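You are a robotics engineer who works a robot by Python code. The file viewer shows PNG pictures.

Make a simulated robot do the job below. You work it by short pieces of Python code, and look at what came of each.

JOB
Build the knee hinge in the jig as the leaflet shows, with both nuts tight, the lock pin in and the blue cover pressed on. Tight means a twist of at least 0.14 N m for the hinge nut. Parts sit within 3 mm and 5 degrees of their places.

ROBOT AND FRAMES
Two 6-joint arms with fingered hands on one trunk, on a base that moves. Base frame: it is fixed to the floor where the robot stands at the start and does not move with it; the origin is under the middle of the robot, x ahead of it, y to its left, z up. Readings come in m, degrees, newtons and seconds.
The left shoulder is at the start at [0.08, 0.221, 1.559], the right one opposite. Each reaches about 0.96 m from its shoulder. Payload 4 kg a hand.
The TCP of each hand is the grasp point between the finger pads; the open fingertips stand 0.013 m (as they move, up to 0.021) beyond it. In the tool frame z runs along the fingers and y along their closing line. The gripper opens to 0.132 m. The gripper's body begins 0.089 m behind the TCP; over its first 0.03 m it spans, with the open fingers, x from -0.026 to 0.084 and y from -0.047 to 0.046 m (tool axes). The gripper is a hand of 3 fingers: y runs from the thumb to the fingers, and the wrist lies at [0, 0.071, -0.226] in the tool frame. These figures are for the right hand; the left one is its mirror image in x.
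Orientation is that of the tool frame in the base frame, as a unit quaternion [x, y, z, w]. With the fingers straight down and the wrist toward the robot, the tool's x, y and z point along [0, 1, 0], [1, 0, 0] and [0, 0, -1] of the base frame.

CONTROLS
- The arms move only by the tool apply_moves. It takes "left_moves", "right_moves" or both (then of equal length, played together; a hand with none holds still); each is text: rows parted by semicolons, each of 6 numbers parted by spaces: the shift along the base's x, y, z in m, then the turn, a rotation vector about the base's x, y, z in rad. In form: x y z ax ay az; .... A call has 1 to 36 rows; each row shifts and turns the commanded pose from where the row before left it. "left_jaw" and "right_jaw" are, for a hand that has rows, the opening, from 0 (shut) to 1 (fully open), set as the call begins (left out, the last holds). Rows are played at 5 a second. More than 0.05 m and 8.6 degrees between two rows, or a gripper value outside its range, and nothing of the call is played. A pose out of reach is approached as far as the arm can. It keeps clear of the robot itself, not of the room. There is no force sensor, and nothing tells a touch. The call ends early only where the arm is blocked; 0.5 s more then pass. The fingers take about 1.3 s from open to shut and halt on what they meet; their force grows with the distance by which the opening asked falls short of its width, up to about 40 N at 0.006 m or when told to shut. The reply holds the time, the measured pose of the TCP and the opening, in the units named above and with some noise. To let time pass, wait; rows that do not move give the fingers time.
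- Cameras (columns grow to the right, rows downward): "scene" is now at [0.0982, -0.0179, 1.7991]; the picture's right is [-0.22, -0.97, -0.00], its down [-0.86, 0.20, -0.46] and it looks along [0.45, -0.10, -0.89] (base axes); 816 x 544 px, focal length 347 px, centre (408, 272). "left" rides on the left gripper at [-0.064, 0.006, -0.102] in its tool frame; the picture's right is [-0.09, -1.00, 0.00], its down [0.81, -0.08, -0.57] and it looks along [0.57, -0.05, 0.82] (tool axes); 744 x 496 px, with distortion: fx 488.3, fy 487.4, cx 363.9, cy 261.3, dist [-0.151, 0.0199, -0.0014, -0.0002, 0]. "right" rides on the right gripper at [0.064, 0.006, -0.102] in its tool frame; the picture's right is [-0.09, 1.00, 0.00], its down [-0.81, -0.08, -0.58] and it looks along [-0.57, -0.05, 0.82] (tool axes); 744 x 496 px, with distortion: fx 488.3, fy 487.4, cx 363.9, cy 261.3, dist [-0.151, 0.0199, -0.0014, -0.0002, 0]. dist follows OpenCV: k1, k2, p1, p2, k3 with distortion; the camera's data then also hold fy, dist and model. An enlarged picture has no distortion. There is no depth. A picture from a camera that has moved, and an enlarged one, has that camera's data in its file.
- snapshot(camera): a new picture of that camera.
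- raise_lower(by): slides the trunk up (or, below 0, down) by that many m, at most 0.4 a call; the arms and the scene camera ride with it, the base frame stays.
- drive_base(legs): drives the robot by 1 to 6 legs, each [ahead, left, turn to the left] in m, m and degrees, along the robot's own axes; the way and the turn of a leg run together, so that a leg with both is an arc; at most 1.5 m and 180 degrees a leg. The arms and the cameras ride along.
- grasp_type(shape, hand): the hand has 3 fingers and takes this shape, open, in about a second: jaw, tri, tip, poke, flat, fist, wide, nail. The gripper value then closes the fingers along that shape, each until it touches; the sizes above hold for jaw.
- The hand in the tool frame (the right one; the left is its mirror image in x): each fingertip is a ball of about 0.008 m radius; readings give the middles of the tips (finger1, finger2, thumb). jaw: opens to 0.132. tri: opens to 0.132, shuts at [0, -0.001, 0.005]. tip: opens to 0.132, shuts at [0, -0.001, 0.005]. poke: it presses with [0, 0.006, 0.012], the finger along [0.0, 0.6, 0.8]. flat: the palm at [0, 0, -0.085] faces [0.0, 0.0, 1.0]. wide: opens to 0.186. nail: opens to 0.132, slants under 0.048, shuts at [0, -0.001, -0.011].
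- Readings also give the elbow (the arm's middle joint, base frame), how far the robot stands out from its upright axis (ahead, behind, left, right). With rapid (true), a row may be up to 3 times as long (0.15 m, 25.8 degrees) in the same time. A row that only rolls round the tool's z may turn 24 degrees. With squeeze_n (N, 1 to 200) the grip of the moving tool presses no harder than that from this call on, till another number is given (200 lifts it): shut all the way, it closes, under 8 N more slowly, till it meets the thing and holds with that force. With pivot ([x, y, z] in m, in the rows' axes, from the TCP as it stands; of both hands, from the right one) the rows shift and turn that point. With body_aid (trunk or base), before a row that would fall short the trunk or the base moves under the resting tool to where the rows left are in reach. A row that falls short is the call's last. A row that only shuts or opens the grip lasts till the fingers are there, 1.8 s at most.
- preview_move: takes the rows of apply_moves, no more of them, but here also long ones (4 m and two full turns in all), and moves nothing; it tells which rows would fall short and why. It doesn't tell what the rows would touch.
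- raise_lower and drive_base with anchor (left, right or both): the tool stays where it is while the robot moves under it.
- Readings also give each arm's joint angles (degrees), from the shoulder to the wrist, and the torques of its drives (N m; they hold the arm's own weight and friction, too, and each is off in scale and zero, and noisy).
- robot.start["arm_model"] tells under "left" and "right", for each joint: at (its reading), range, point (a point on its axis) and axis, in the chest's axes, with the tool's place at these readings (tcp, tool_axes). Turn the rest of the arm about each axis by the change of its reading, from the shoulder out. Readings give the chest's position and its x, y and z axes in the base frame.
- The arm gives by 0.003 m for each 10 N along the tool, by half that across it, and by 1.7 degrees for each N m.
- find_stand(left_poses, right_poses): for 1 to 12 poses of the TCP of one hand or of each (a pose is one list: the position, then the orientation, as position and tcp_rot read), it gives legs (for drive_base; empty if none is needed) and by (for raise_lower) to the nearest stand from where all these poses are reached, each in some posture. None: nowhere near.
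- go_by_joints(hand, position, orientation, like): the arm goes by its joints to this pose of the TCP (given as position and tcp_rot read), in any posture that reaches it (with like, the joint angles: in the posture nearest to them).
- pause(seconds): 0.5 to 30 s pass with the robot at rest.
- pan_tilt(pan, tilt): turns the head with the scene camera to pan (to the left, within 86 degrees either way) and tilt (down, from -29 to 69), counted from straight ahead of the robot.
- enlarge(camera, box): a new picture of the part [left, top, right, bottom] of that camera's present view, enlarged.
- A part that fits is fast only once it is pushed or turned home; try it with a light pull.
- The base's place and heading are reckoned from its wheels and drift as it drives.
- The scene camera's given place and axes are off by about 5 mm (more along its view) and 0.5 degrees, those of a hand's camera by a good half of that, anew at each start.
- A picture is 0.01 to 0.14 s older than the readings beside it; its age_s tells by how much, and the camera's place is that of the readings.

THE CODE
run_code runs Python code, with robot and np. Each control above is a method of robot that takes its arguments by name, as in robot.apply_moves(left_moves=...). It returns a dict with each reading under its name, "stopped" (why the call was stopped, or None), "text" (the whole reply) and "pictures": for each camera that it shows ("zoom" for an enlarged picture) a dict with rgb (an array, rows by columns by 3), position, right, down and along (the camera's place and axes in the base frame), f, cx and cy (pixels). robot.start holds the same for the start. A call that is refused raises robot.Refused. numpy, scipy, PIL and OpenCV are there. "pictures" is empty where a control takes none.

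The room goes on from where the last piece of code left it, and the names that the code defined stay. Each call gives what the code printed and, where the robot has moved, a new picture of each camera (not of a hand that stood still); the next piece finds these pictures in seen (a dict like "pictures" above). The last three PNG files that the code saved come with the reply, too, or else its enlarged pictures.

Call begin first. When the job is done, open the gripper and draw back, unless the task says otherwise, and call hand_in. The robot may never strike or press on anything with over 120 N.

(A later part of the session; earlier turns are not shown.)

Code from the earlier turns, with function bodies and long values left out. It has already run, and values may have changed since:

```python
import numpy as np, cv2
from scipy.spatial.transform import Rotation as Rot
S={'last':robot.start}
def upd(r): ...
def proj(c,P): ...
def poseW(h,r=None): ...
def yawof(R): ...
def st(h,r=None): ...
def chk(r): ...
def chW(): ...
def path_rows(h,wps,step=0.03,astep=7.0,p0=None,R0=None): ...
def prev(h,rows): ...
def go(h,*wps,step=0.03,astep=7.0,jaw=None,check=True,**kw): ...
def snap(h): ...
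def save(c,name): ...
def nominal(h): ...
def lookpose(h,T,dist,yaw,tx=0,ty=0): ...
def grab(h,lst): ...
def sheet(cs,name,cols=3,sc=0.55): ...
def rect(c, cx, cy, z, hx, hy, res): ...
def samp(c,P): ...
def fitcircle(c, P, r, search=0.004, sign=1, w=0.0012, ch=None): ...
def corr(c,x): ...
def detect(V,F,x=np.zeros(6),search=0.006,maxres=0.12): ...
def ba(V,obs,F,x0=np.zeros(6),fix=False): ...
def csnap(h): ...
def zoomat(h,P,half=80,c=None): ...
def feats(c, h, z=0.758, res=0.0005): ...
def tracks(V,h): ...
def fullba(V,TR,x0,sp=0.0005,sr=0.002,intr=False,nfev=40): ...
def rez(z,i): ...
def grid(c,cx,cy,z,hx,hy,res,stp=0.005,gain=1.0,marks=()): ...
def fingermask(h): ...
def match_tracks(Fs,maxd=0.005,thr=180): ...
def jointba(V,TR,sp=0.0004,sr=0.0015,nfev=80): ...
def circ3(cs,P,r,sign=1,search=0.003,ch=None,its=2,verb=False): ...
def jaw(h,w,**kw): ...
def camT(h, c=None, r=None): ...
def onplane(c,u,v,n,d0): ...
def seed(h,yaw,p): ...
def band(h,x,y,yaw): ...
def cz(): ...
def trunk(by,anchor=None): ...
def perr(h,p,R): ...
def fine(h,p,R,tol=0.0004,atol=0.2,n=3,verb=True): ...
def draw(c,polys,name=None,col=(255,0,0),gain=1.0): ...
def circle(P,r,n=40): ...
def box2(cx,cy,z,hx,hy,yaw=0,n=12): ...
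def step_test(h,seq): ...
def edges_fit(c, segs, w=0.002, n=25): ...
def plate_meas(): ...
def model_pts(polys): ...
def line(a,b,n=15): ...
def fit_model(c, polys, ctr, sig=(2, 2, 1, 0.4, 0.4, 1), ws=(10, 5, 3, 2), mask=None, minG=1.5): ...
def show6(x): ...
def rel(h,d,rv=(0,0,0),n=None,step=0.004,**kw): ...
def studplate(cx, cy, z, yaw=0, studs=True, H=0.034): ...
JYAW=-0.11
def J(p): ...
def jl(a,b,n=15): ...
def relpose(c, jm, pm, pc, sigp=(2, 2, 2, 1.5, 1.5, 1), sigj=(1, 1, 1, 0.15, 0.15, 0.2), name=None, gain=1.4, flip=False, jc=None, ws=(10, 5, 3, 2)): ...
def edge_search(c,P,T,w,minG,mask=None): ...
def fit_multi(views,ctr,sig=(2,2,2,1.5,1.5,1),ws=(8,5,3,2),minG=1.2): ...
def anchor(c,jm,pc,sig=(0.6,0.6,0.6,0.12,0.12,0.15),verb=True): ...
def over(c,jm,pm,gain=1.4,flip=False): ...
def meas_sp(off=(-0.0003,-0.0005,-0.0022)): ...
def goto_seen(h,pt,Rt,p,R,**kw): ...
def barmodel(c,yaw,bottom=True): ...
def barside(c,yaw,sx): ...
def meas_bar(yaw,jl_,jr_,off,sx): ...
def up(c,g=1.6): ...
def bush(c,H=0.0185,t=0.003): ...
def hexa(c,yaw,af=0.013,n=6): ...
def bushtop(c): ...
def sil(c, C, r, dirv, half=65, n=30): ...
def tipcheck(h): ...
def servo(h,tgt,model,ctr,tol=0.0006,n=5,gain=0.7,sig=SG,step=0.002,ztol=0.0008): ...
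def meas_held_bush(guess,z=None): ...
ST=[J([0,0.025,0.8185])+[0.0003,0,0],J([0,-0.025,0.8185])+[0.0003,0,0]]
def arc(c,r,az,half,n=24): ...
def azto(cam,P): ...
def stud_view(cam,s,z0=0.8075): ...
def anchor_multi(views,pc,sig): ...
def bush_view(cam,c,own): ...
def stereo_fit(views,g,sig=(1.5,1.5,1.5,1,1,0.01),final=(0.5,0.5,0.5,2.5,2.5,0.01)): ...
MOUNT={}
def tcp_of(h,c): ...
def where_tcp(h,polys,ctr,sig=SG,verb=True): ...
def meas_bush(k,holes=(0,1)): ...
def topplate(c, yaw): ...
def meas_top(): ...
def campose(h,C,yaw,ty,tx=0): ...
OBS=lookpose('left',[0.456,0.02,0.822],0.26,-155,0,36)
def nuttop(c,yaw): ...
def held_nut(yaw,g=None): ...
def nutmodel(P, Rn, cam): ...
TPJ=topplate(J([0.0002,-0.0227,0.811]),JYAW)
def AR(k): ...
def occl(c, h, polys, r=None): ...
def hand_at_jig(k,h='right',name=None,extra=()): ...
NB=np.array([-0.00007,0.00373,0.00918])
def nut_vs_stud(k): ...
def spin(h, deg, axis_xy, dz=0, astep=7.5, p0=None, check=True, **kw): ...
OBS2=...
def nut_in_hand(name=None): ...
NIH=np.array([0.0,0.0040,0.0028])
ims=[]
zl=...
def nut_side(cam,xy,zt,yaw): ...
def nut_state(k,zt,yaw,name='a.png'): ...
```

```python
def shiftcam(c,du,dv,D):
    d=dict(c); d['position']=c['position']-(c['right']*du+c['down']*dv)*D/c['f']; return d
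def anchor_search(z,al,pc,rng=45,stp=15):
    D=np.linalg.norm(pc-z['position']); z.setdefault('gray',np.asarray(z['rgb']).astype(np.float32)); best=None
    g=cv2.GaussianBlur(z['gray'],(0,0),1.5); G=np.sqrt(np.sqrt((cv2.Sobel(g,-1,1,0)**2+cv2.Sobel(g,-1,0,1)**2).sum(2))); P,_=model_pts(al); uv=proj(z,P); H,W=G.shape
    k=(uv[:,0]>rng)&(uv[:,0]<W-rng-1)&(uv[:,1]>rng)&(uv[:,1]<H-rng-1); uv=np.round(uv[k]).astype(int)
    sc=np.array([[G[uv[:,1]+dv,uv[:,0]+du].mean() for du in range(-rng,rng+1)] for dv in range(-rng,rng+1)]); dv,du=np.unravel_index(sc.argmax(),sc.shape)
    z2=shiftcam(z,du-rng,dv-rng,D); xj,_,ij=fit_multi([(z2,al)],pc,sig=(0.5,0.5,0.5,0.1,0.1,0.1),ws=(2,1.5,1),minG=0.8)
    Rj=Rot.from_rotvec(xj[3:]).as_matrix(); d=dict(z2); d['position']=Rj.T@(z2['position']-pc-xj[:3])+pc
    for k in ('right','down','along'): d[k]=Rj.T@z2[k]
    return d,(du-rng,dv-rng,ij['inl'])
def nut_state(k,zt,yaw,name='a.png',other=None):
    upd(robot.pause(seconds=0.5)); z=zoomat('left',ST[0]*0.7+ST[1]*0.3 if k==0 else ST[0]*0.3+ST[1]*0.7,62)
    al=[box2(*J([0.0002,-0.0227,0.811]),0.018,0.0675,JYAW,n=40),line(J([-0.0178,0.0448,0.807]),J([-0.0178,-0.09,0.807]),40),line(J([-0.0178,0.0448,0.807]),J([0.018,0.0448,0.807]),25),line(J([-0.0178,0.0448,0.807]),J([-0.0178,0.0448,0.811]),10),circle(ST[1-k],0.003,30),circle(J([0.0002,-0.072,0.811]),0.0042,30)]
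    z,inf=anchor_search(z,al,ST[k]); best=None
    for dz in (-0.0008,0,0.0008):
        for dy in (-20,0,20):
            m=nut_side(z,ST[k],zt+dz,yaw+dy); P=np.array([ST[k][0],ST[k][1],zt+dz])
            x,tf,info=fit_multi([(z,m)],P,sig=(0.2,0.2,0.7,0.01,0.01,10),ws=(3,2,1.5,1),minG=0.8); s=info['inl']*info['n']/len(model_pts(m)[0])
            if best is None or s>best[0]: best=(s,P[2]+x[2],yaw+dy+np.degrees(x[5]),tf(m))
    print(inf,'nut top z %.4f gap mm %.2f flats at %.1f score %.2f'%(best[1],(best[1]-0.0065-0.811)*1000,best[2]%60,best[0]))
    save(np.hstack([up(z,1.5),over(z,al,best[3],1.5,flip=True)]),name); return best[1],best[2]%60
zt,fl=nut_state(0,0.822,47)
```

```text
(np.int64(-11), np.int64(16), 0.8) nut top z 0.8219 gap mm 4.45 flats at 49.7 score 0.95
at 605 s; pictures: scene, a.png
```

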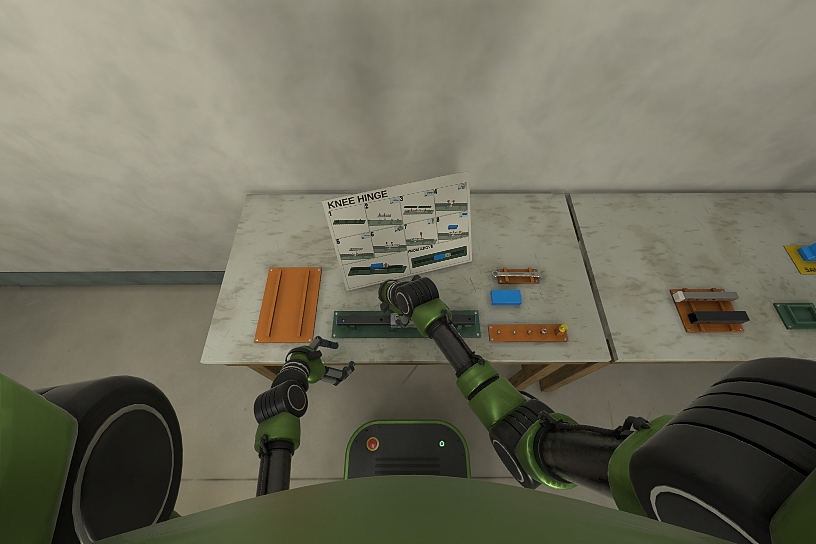

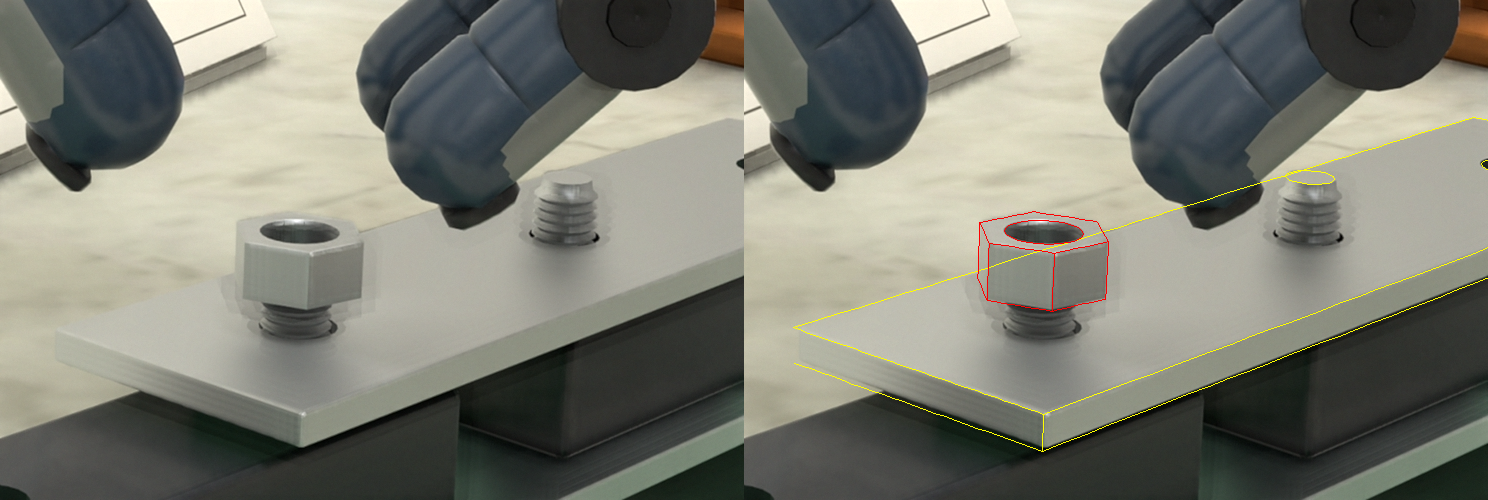

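```python
GN=np.array([0.0003,0.0040,0]); CY={'y':-133.2}
def hand_yaw():
    y=yawof(tcp_of('right',csnap('right'))[1]); return y+360*np.round((CY['y']-y)/360)
def unwind(k,fl,ymax=202):
    y0=hand_yaw(); y1=fl+60*np.floor((ymax-fl)/60); p,R=tcp_of('right',csnap('right'))
    spin('right',y1-y0,(p+R@GN)[:2],p0=p,astep=8.4); CY['y']=y1; return y1
def seat(k,zt,fl,z,n=3,tol=0.0007):
    ex=nuttop([ST[k][0],ST[k][1],zt],fl)
    for i in range(n+2):
        p,R,c=hand_at_jig(k,extra=ex,name='b.png'); tgt=np.array([ST[k][0],ST[k][1],z])-R@GN*[1,1,0]; e=tgt-p; print('  seat err',(e*1000).round(2),'tilt',R[:2,2].round(3))
        if i>0 and np.linalg.norm(e[:2])<tol and abs(e[2])<0.0007 or i==n+1: break
        if i==0:
            rv=np.degrees(np.cross(R[:,2],[0,0,-1])); rv=rv if np.linalg.norm(rv)>0.4 else rv*0
            rel('right',e,rv,step=0.002)
        else: rel('right',e*0.7,n=3)
    return e
def turn(k,yend,dz=0,parts=3,astep=6,look=True):
    y0=hand_yaw(); d=(yend-y0)/parts; ims=[]
    for i in range(parts):
        p,R=tcp_of('right',csnap('right')); spin('right',d,(p+R@GN)[:2],p0=p,astep=astep,dz=dz/parts)
        if not S['ok']: break
        CY['y']=y0+d*(i+1); r=upd(robot.pause(seconds=0.5)); print('  yaw %.0f'%CY['y'],'z %.4f'%poseW('right')[0][2],r['right_width'],r['right_fingertips'],r['right_joint torques'])
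        if look:
            c=csnap('right'); p,R=tcp_of('right',c); zr=zoomat('right',p+R@NIH,62,c); zl=zoomat('left',ST[k],62); ims.append(np.hstack([draw(zr,[],gain=1.4),up(zl,1.5)]))
    if ims: save(cv2.resize(np.vstack(ims),None,fx=0.7,fy=0.7,interpolation=cv2.INTER_AREA),'c.png')
y1=unwind(0,fl); print(y1)
e=seat(0,zt,fl,0.8255)
if np.linalg.norm(e)<0.0015:
    r=jaw('right',0.011,squeeze_n=5); r=jaw('right',0,squeeze_n=5); print(r['right_width'],r['right_fingertips'])
    turn(0,-142,dz=-0.0006)
    jaw('right',0.02); rel('right',[0,0,0.015],step=0.004); zt,fl=nut_state(0,zt-0.0011,-142)
```

```text
169.73356602728137
 cam fix mm [0.69 0.28 0.24] deg [-0.05 -0.11  0.02] 205 0.92
  seat err [ -0.33  -0.02 -16.19] tilt [ 0.004 -0.003]
 cam fix mm [ 0.75  1.16 -0.46] deg [-0.03 -0.12  0.05] 248 0.91
  seat err [ 0.19  0.45 -0.57] tilt [ 0.003 -0.003]
0.0009 [[0.0116, 0.0083, 0.0048], [-0.0115, 0.0089, 0.0064], [-0.0004, -0.0091, 0.0049]]
  yaw 66 z 0.8246 0.0005 [[0.0116, 0.0083, 0.0048], [-0.0121, 0.0091, 0.0061], [-0.0008, -0.0083, 0.0046]] [-1.02, 16.28, -0.07, 6.26, 0.09, -0.4, 0.01]
  yaw -38 z 0.8257 0.0006 [[0.0116, 0.0083, 0.0048], [-0.012, 0.0088, 0.0048], [-0.0008, -0.0083, 0.0046]] [0.21, 12.57, -0.43, 6.24, 0.0, -0.73, 0.23]
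  yaw -142 z 0.8268 0.0013 [[0.0116, 0.0083, 0.0048], [-0.012, 0.0088, 0.0048], [-0.0008, -0.0083, 0.0046]] [-1.29, 9.22, -0.49, 8.15, 0.4, 0.09, 0.14]
(np.int64(-18), np.int64(15), 0.79) nut top z 0.8209 gap mm 3.44 flats at 41.8 score 0.99
at 636 s; pictures: scene, right, b.png, c.png, a.png
```

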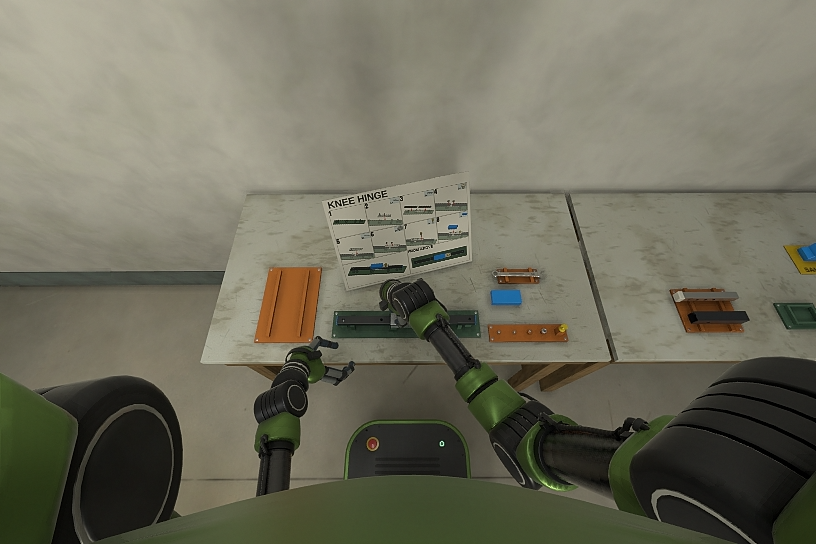

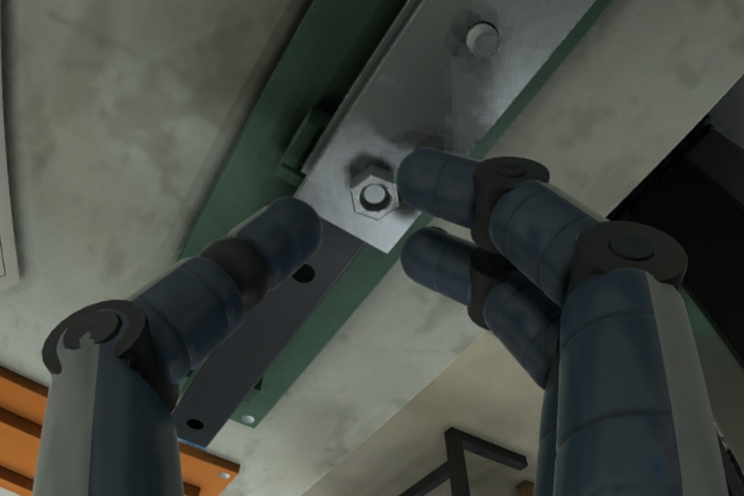

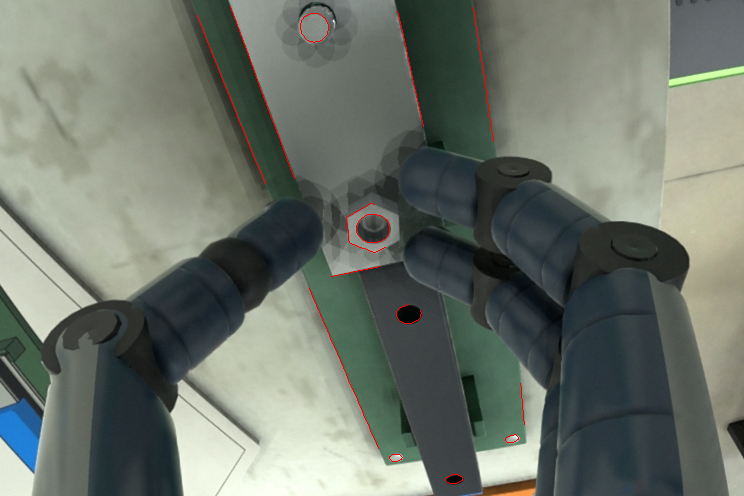

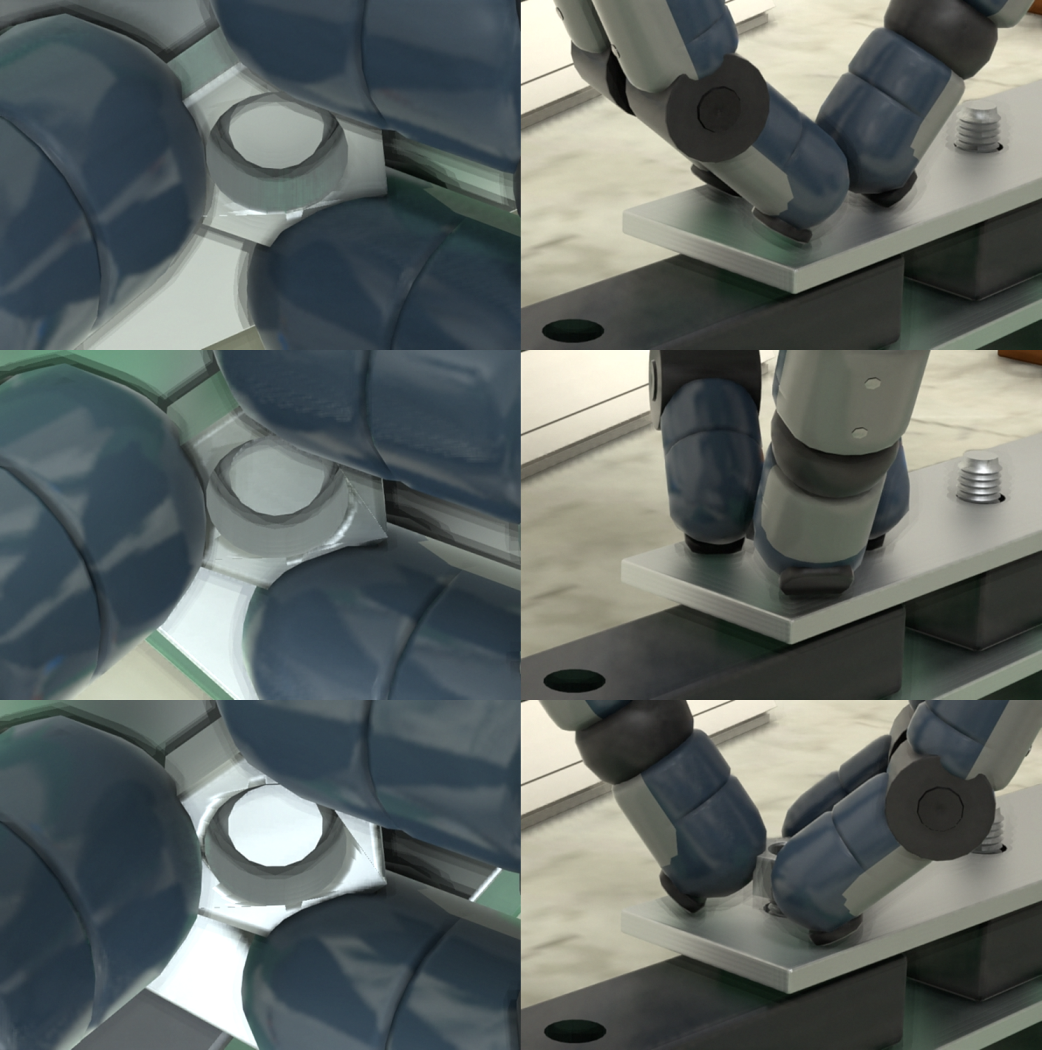

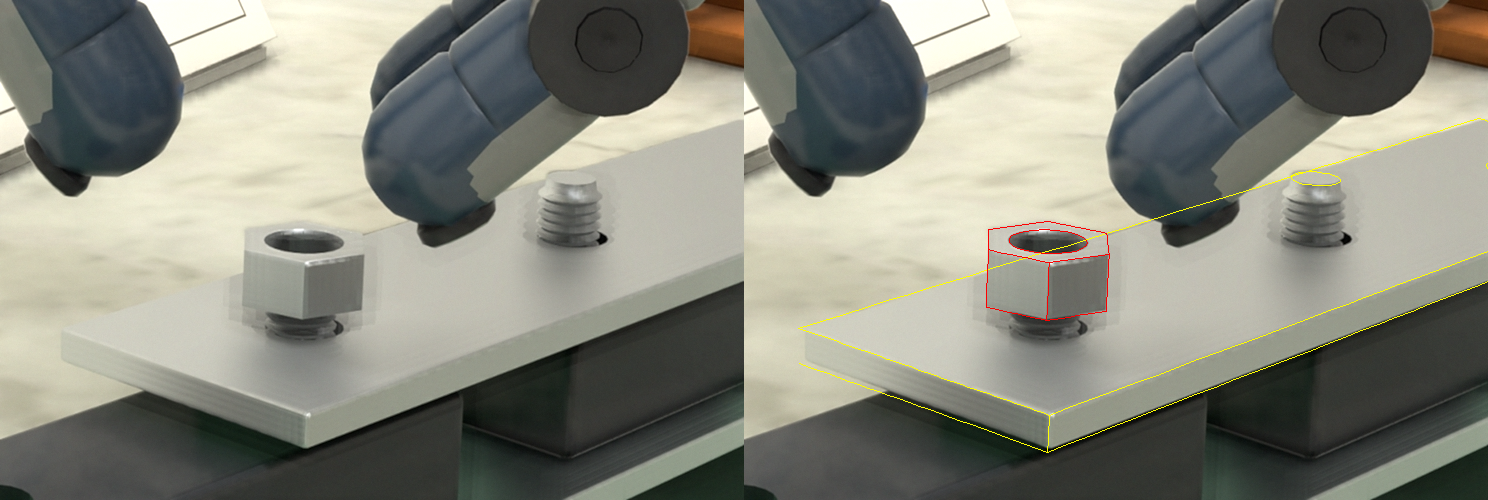

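```python
def stroke(k,zt,fl,z=0.8262,yend=-142,sq=5,parts=3,ymax=202):
    y1=unwind(k,fl,ymax)
    if not S['ok']: return zt,fl
    e=seat(k,zt,fl,z)
    if np.linalg.norm(e)>0.0016: print('not seated'); S['ok']=False; return zt,fl
    r=jaw('right',0.011,squeeze_n=sq); r=jaw('right',0,squeeze_n=sq); print(r['right_width'],r['right_fingertips'])
    turn(k,yend,parts=parts); ok=S['ok']
    jaw('right',0.02); rel('right',[0,0,0.014],step=0.004); out=nut_state(k,max(0.8175,zt-(y1-yend)/360*0.00125),CY['y']); S['ok']=ok; return out
for i in range(2):
    zt,fl=stroke(0,zt,fl)
    if not S['ok']: break
```

```text
cam fix mm [-0.53 -0.01 -1.6 ] deg [-0.01 -0.18 -0.06] 206 0.78
  seat err [ -0.4   -0.41 -15.45] tilt [ 0.003 -0.002]
 cam fix mm [-0.5   0.07 -0.65] deg [ 0.08 -0.2  -0.07] 233 0.82
  seat err [0.5  0.24 0.22] tilt [ 0.003 -0.003]
0.002 [[0.012, 0.0104, 0.0051], [-0.0118, 0.0091, 0.006], [0.0008, -0.0112, 0.0045]]
  yaw 61 z 0.8254 0.001 [[0.0122, 0.0079, 0.0057], [-0.0119, 0.0101, 0.0043], [-0.0004, -0.0102, 0.0042]] [-0.22, 14.3, -0.71, 6.36, -0.23, -0.81, 0.1]
  yaw -41 z 0.8262 0.0019 [[0.0122, 0.0079, 0.0057], [-0.012, 0.0092, 0.0057], [-0.0004, -0.0102, 0.0042]] [-1.01, 11.28, -0.53, 6.47, 0.61, -1.19, 0.33]
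  yaw -142 z 0.8259 0.0008 [[0.0116, 0.0081, 0.0048], [-0.012, 0.0078, 0.005], [-0.0002, -0.01, 0.0043]] [-2.51, 8.1, -0.3, 7.6, 0.81, -0.01, 0.4]
(np.int64(-17), np.int64(-16), 0.82) nut top z 0.8215 gap mm 3.95 flats at 42.1 score 0.70
 cam fix mm [-0.05 -0.57 -0.16] deg [ 0.04 -0.21 -0.14] 203 0.63
  seat err [  0.19  -0.98 -13.59] tilt [ 0.002 -0.007]
 cam fix mm [ 0.13 -0.37  0.4 ] deg [ 0.01 -0.2  -0.28] 212 0.77
  seat err [-0.39 -0.63  0.69] tilt [0.002 0.004]
 cam fix mm [ 0.06 -0.42  0.37] deg [ 0.02 -0.19 -0.28] 213 0.74
  seat err [-0.74 -0.78  0.47] tilt [0.002 0.003]
 cam fix mm [-0.37  0.02 -0.97] deg [ 0.16 -0.11 -0.06] 233 0.67
  seat err [ 0.8   2.02 -1.15] tilt [ 0.001 -0.   ]
 cam fix mm [-1.65 -0.55 -0.83] deg [ 0.08 -0.17 -0.03] 238 0.61
  seat err [ 0.38 -0.6  -0.08] tilt [0.001 0.002]
0.001 [[0.0116, 0.0085, 0.0051], [-0.0122, 0.0094, 0.006], [-0.0005, -0.0108, 0.0044]]
  yaw 61 z 0.8270 0.0 [[0.0116, 0.0085, 0.0051], [-0.0122, 0.0094, 0.006], [0.0009, -0.0089, 0.0028]] [-1.54, 13.66, -0.5, 5.64, 0.4, -1.05, -0.19]
  yaw -41 z 0.8270 0.0 [[0.0116, 0.0085, 0.0051], [-0.012, 0.0087, 0.0058], [0.0005, -0.0076, 0.0042]] [-0.85, 10.56, -0.5, 5.76, 0.4, -1.0, 0.31]
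  yaw -142 z 0.8288 0.0 [[0.0112, 0.0059, 0.0037], [-0.012, 0.0031, 0.0039], [0.0002, -0.0062, 0.0029]] [-2.81, 4.52, -0.42, 5.74, 0.81, -0.7, 0.39]
(np.int64(-16), np.int64(-16), 0.77) nut top z 0.8211 gap mm 3.55 flats at 4.7 score 0.73
at 701 s; pictures: scene, b.png, c.png, a.png
```

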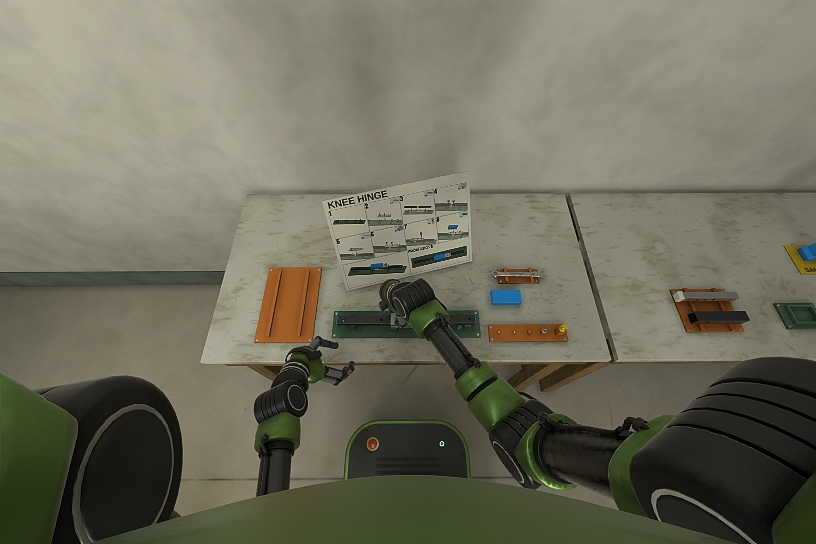

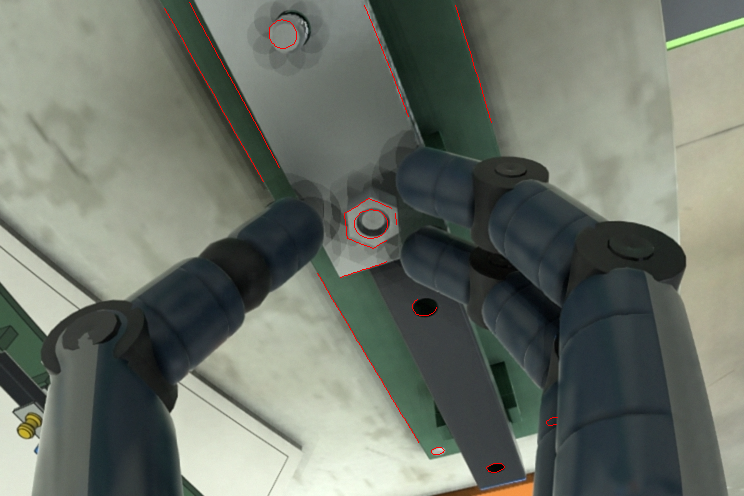

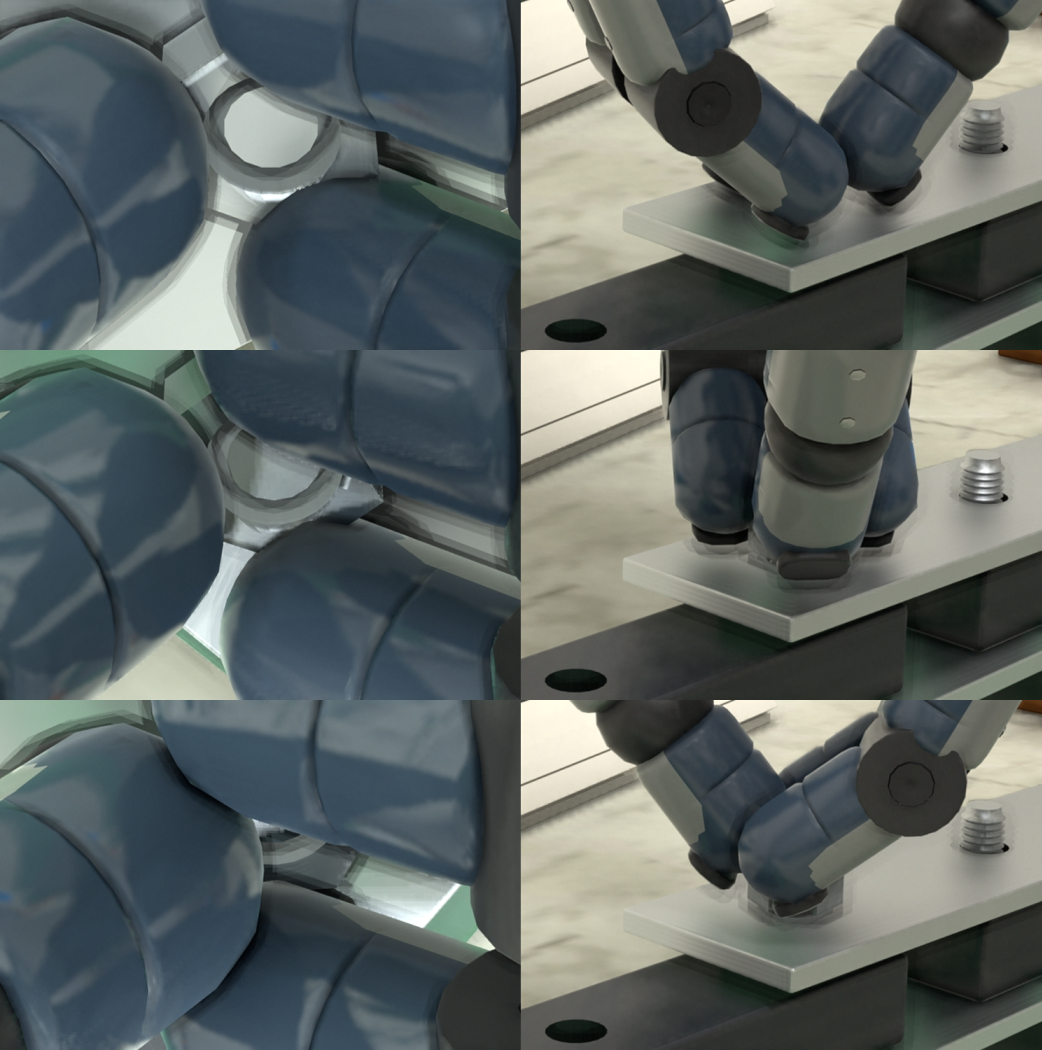

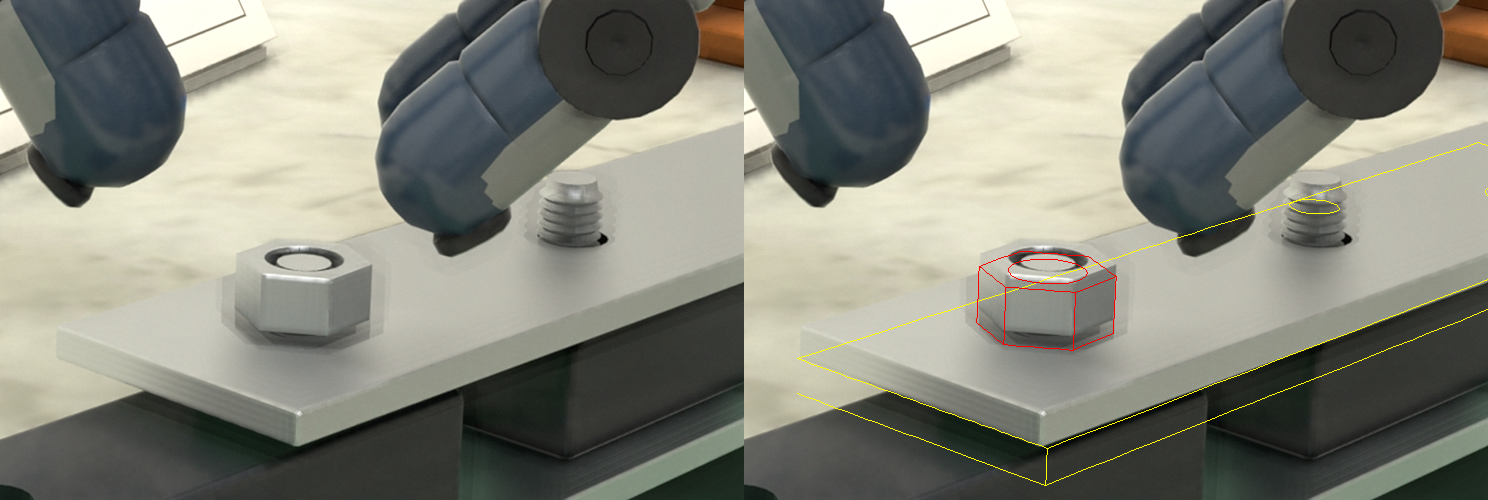

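```python
import inspect
print(st('right')); print(st('left'))
```

```text
right p [0.4574 0.0287 0.8406] yaw -142.2 z [-0.004  0.007 -1.   ] w 0.019 q [-32.6, 1.4, 0.0, 81.7, 5.7, -43.4, 171.9] t 701.4
None
left p [0.3317 0.1698 0.8737] yaw -144.8 z [ 0.358 -0.497 -0.79 ] w 0.0496 q [10.2, -37.7, 0.0, 108.8, 25.4, -20.4, -160.6] t 701.4
None
at 701 s; pictures: none, as the robot has not moved
```

```python
print(GN,NIH,NB,OBS,OBS2,MOUNT)
zl=zoomat('left',ST[0]*0.7+ST[1]*0.3,62); save(up(zl,1.5),'a.png')
c=csnap('right'); save(draw(c,[],gain=1.4),'b.png')
s=robot.snapshot(camera='scene'); save(s['pictures']['scene']['rgb'],'c.png')
```

```text
[0.0003 0.004  0.    ] [0.     0.004  0.0028] [-0.0001  0.0037  0.0092] (array([0.3927, 0.138 , 0.8619]), array([[ 0.3419, -0.9063,  0.2484],
       [-0.7332, -0.4226, -0.5327],
       [ 0.5878,  0.    , -0.809 ]])) (array([0.3311, 0.1689, 0.8738]), array([[ 0.452 , -0.8192,  0.3531],
       [-0.6455, -0.5736, -0.5043],
       [ 0.6157,  0.    , -0.788 ]])) {'left': (array([-0.0633,  0.0064, -0.1045]), array([[-0.0944,  0.8102,  0.5785],
       [-0.9955, -0.0751, -0.0572],
       [-0.0029, -0.5813,  0.8137]])), 'right': (array([ 0.0654,  0.0079, -0.103 ]), array([[-0.0892, -0.8125, -0.576 ],
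       [ 0.996 , -0.0702, -0.0552],
       [ 0.0045, -0.5787,  0.8155]]))}
at 701 s; pictures: a.png, b.png, c.png
```

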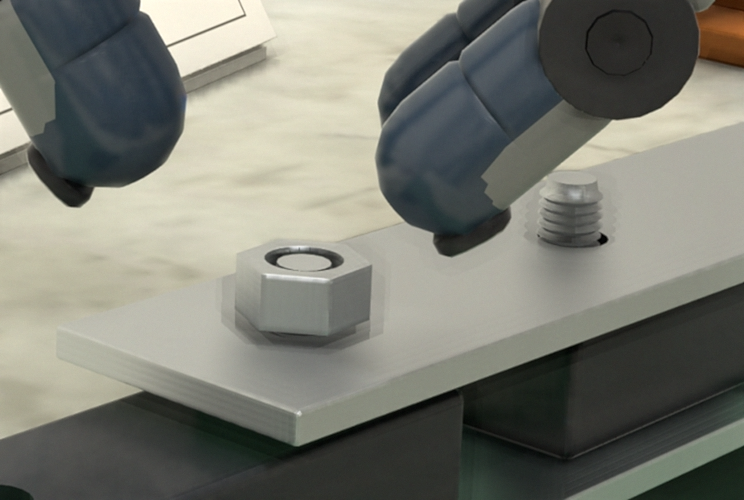

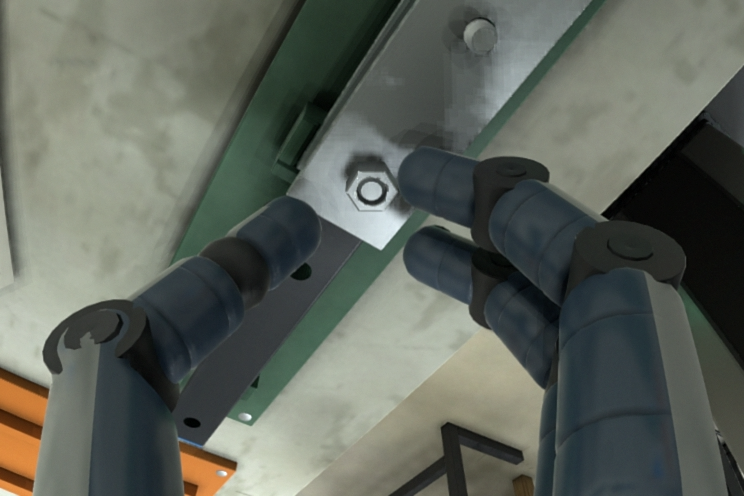

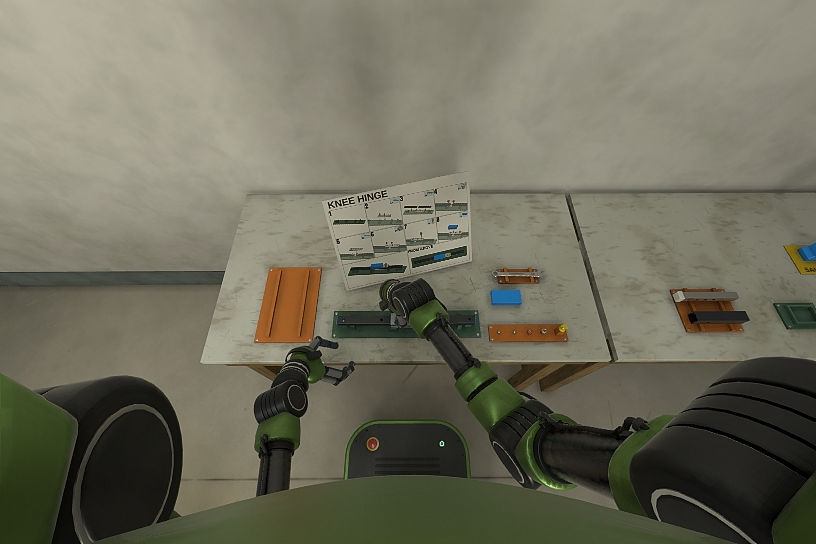

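```python
rel('right',[0,0,0.02],step=0.01)
p,R=tcp_of('right',csnap('right'))
spin('right',142-55,p[:2],p0=p); CY['y']=-55   # closing line across the left camera's view
ims=[]
def sideview(tag):
    p,R=tcp_of('right',csnap('right')); z=zoomat('left',p+[0,0,0.008],125)
    T=np.array(S['last']['right_fingertips']); print(tag,S['last']['right_width'],T.round(4).tolist())
    pl=[circle(p+R@t,0.0005,8) for t in T]+[line(p+R@[0,-0.06,zz],p+R@[0,0.06,zz]) for zz in (0,0.01)]
    return draw(z,pl,gain=1.5)[::-1,::-1]
jaw('right',0.008); upd(robot.pause(seconds=0.5)); ims.append(sideview('jaw 8'))
upd(robot.grasp_type(shape='nail',hand='right'))
for w in (0.025,0.008):
    jaw('right',w); upd(robot.pause(seconds=0.5)); ims.append(sideview('nail %g'%w))
upd(robot.grasp_type(shape='tip',hand='right'))
jaw('right',0.008); upd(robot.pause(seconds=0.5)); ims.append(sideview('tip 8'))
save(np.vstack([np.hstack(ims[:2]),np.hstack(ims[2:])]),'a.png'); st('right')
```

```text
jaw 8 0.0076 [[0.0119, 0.012, 0.0051], [-0.0117, 0.0114, 0.0053], [0.0, -0.0126, 0.0035]]
nail 0.025 0.0249 [[0.0123, 0.021, -0.0104], [-0.0125, 0.0196, -0.0112], [-0.0002, -0.0216, -0.0123]]
nail 0.008 0.0089 [[0.012, 0.0118, -0.0107], [-0.0117, 0.0114, -0.0111], [0.0001, -0.0129, -0.012]]
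tip 8 0.0084 [[0.0119, 0.0116, 0.0045], [-0.0119, 0.0128, 0.0051], [0.0004, -0.0131, 0.004]]
right p [0.4597 0.0298 0.8602] yaw -55.2 z [-0.012 -0.004 -1.   ] w 0.0084 q [-24.9, 14.0, 0.0, 69.3, 39.4, -91.8, 78.2] t 718.1
at 718 s; pictures: scene, right, a.png
```

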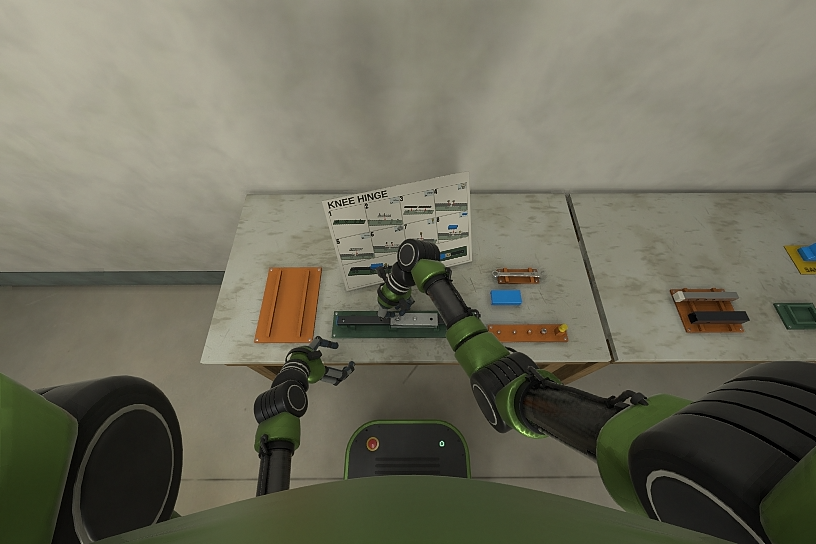

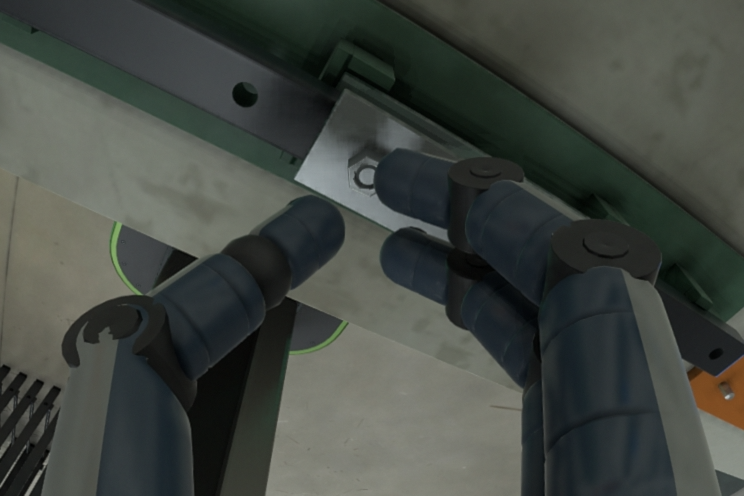

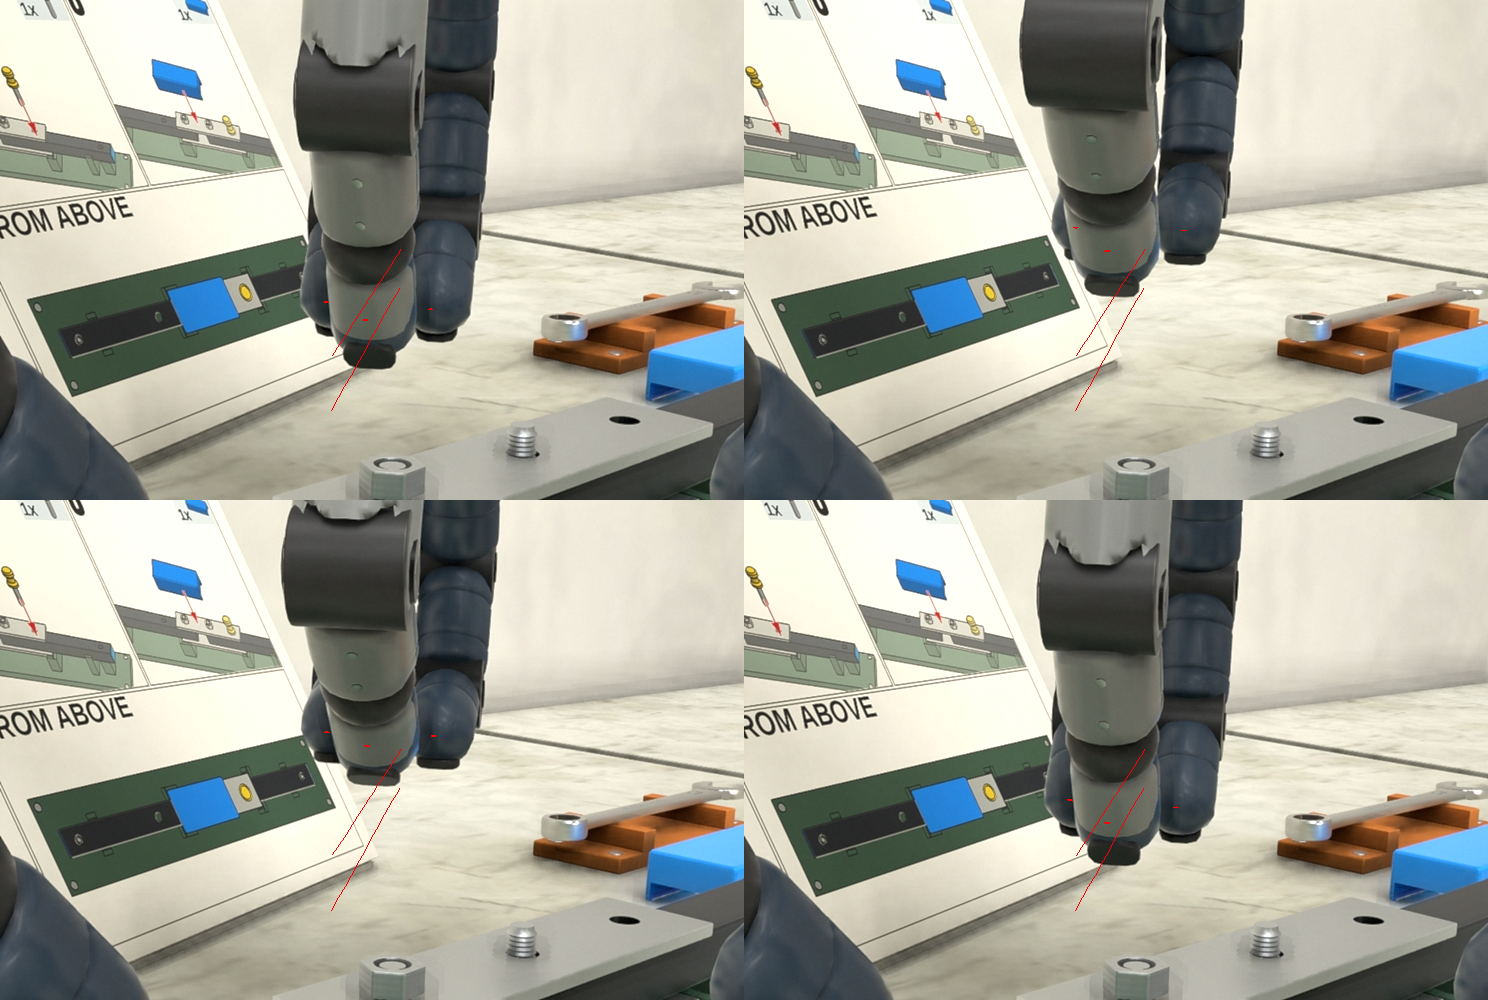

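```python
p,R=tcp_of('right',csnap('right'))
spin('right',85,p[:2],p0=p); CY['y']=30
ims=[]
def sideview(tag):
    p,R=tcp_of('right',csnap('right')); z=zoomat('left',p+[0,0,0.0],110)
    T=np.array(S['last']['right_fingertips']); print(tag,S['last']['right_width'],T.round(4).tolist())
    pl=[circle(p+R@t,0.0005,8) for t in T]
    return draw(z,pl,gain=1.5)[::-1,::-1]
upd(robot.grasp_type(shape='jaw',hand='right'))
jaw('right',0.008); upd(robot.pause(seconds=0.5)); ims.append(sideview('jaw 8'))
jaw('right',0.025); upd(robot.pause(seconds=0.5)); ims.append(sideview('jaw 25'))
upd(robot.grasp_type(shape='nail',hand='right'))
for w in (0.008,0.025):
    jaw('right',w); upd(robot.pause(seconds=0.5)); ims.append(sideview('nail %g'%w))
save(np.vstack([np.hstack(ims[:2]),np.hstack(ims[2:])]),'a.png'); st('right')
```

```text
NOT MOVED 0 right hand would fall short: row 11 (row 11: joint 5 at its end (1 is at the shoulder); short by 0.002 m and 4.0 degrees; the last pose is in reach with the trunk moved by 0.05 m; with body_aid the robot looks for a place from which the rows are in reach)
right fingertips at the last pose, as now bent (base frame): [[0.62, -0.119, 0.855], [0.624, -0.143, 0.855], [0.597, -0.135, 0.856]]
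jaw 8 0.0076 [[0.0127, 0.0128, 0.0046], [-0.0123, 0.0128, 0.0056], [-0.0001, -0.013, 0.0035]]
jaw 25 0.0247 [[0.0122, 0.0208, 0.0045], [-0.0119, 0.0195, 0.0043], [0.0003, -0.0219, 0.0046]]
nail 0.008 0.0077 [[0.012, 0.0131, -0.0114], [-0.0117, 0.0123, -0.0111], [0.0003, -0.0132, -0.0105]]
nail 0.025 0.0249 [[0.0117, 0.0202, -0.0116], [-0.0125, 0.0206, -0.0119], [0.0001, -0.0203, -0.012]]
right p [0.4597 0.0298 0.8602] yaw -55.2 z [-0.012 -0.004 -1.   ] w 0.0249 q [-24.9, 14.0, 0.0, 69.3, 39.4, -91.8, 78.2] t 729.5
at 730 s; pictures: scene, right, a.png
```

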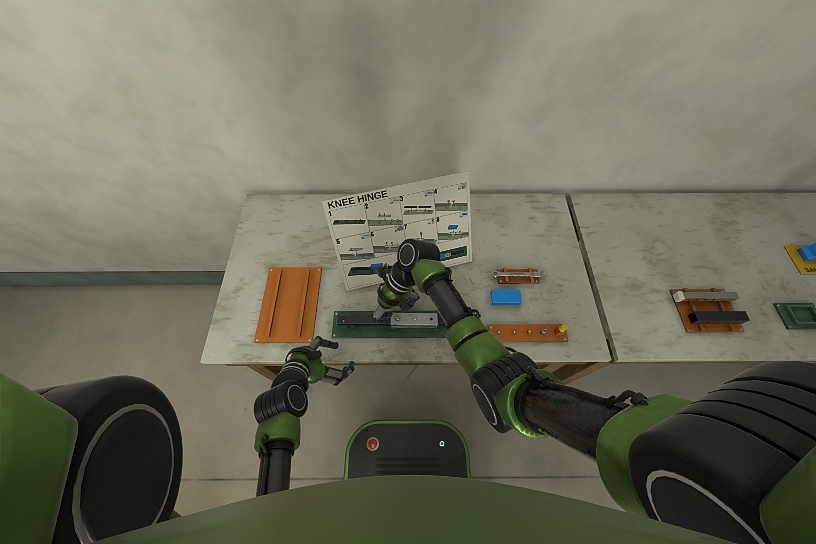

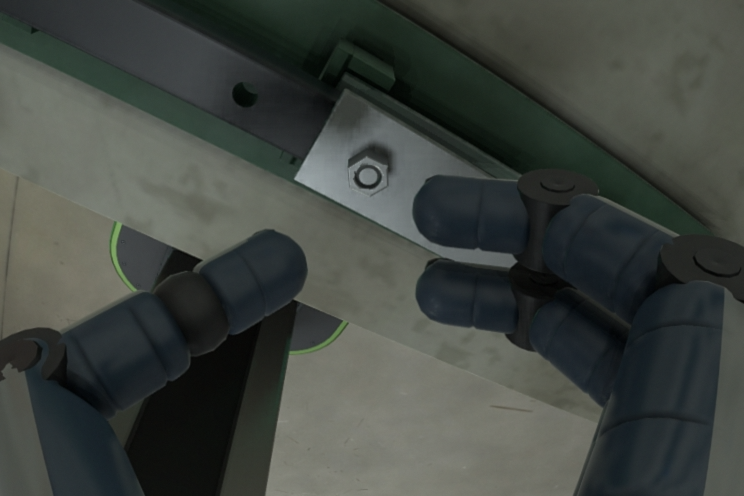

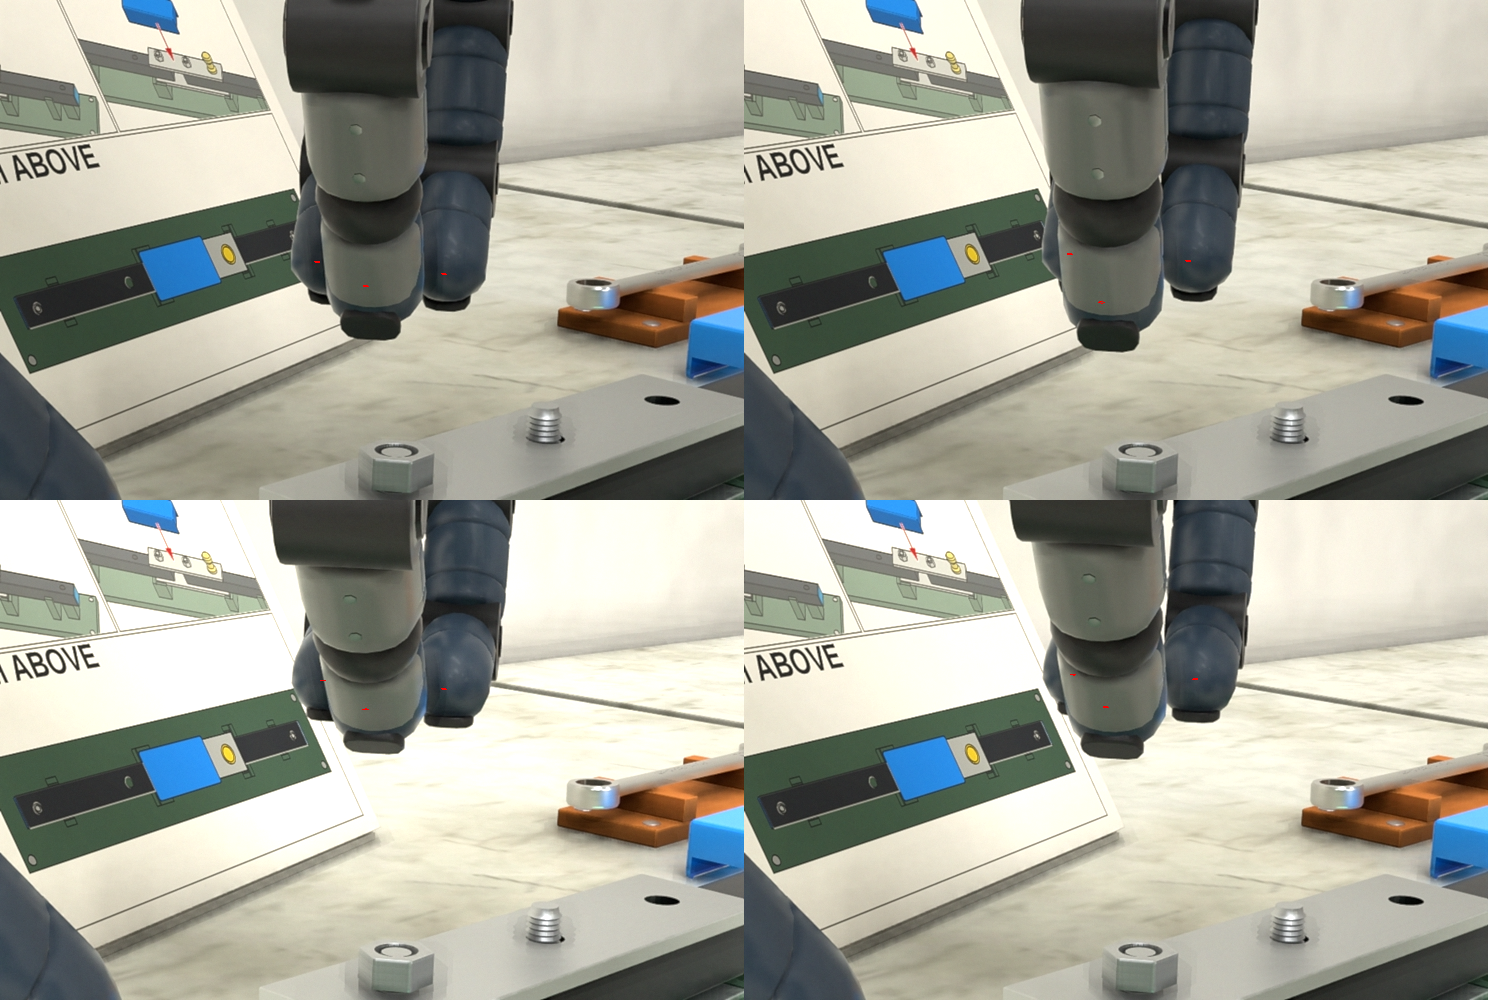

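```python
CY['y']=-55
p,R=tcp_of('right',csnap('right'))
spin('right',-85,p[:2],p0=p)
if S['ok']:
    CY['y']=-140
    ims=[]
    upd(robot.grasp_type(shape='jaw',hand='right'))
    jaw('right',0.008); upd(robot.pause(seconds=0.5)); ims.append(sideview('jaw 8'))
    jaw('right',0.025); upd(robot.pause(seconds=0.5)); ims.append(sideview('jaw 25'))
    upd(robot.grasp_type(shape='nail',hand='right'))
    for w in (0.008,0.025):
        jaw('right',w); upd(robot.pause(seconds=0.5)); ims.append(sideview('nail %g'%w))
    save(np.vstack([np.hstack(ims[:2]),np.hstack(ims[2:])]),'a.png'); st('right')
```

```text
jaw 8 0.0072 [[0.0121, 0.0121, 0.0051], [-0.013, 0.0117, 0.0056], [-0.0003, -0.013, 0.0045]]
jaw 25 0.0234 [[0.0128, 0.0197, 0.0061], [-0.012, 0.0197, 0.0044], [0.0, -0.0216, 0.0043]]
nail 0.008 0.0089 [[0.0116, 0.0126, -0.0095], [-0.0117, 0.012, -0.0115], [0.0, -0.0131, -0.0116]]
nail 0.025 0.0237 [[0.0123, 0.0197, -0.0096], [-0.0118, 0.0208, -0.0107], [-0.0002, -0.0211, -0.012]]
right p [0.4595 0.0298 0.8606] yaw -140.4 z [ 0.001  0.004 -1.   ] w 0.0237 q [-32.5, 0.9, 0.0, 85.8, 6.7, -47.0, 169.9] t 744.2
at 744 s; pictures: scene, right, a.png
```

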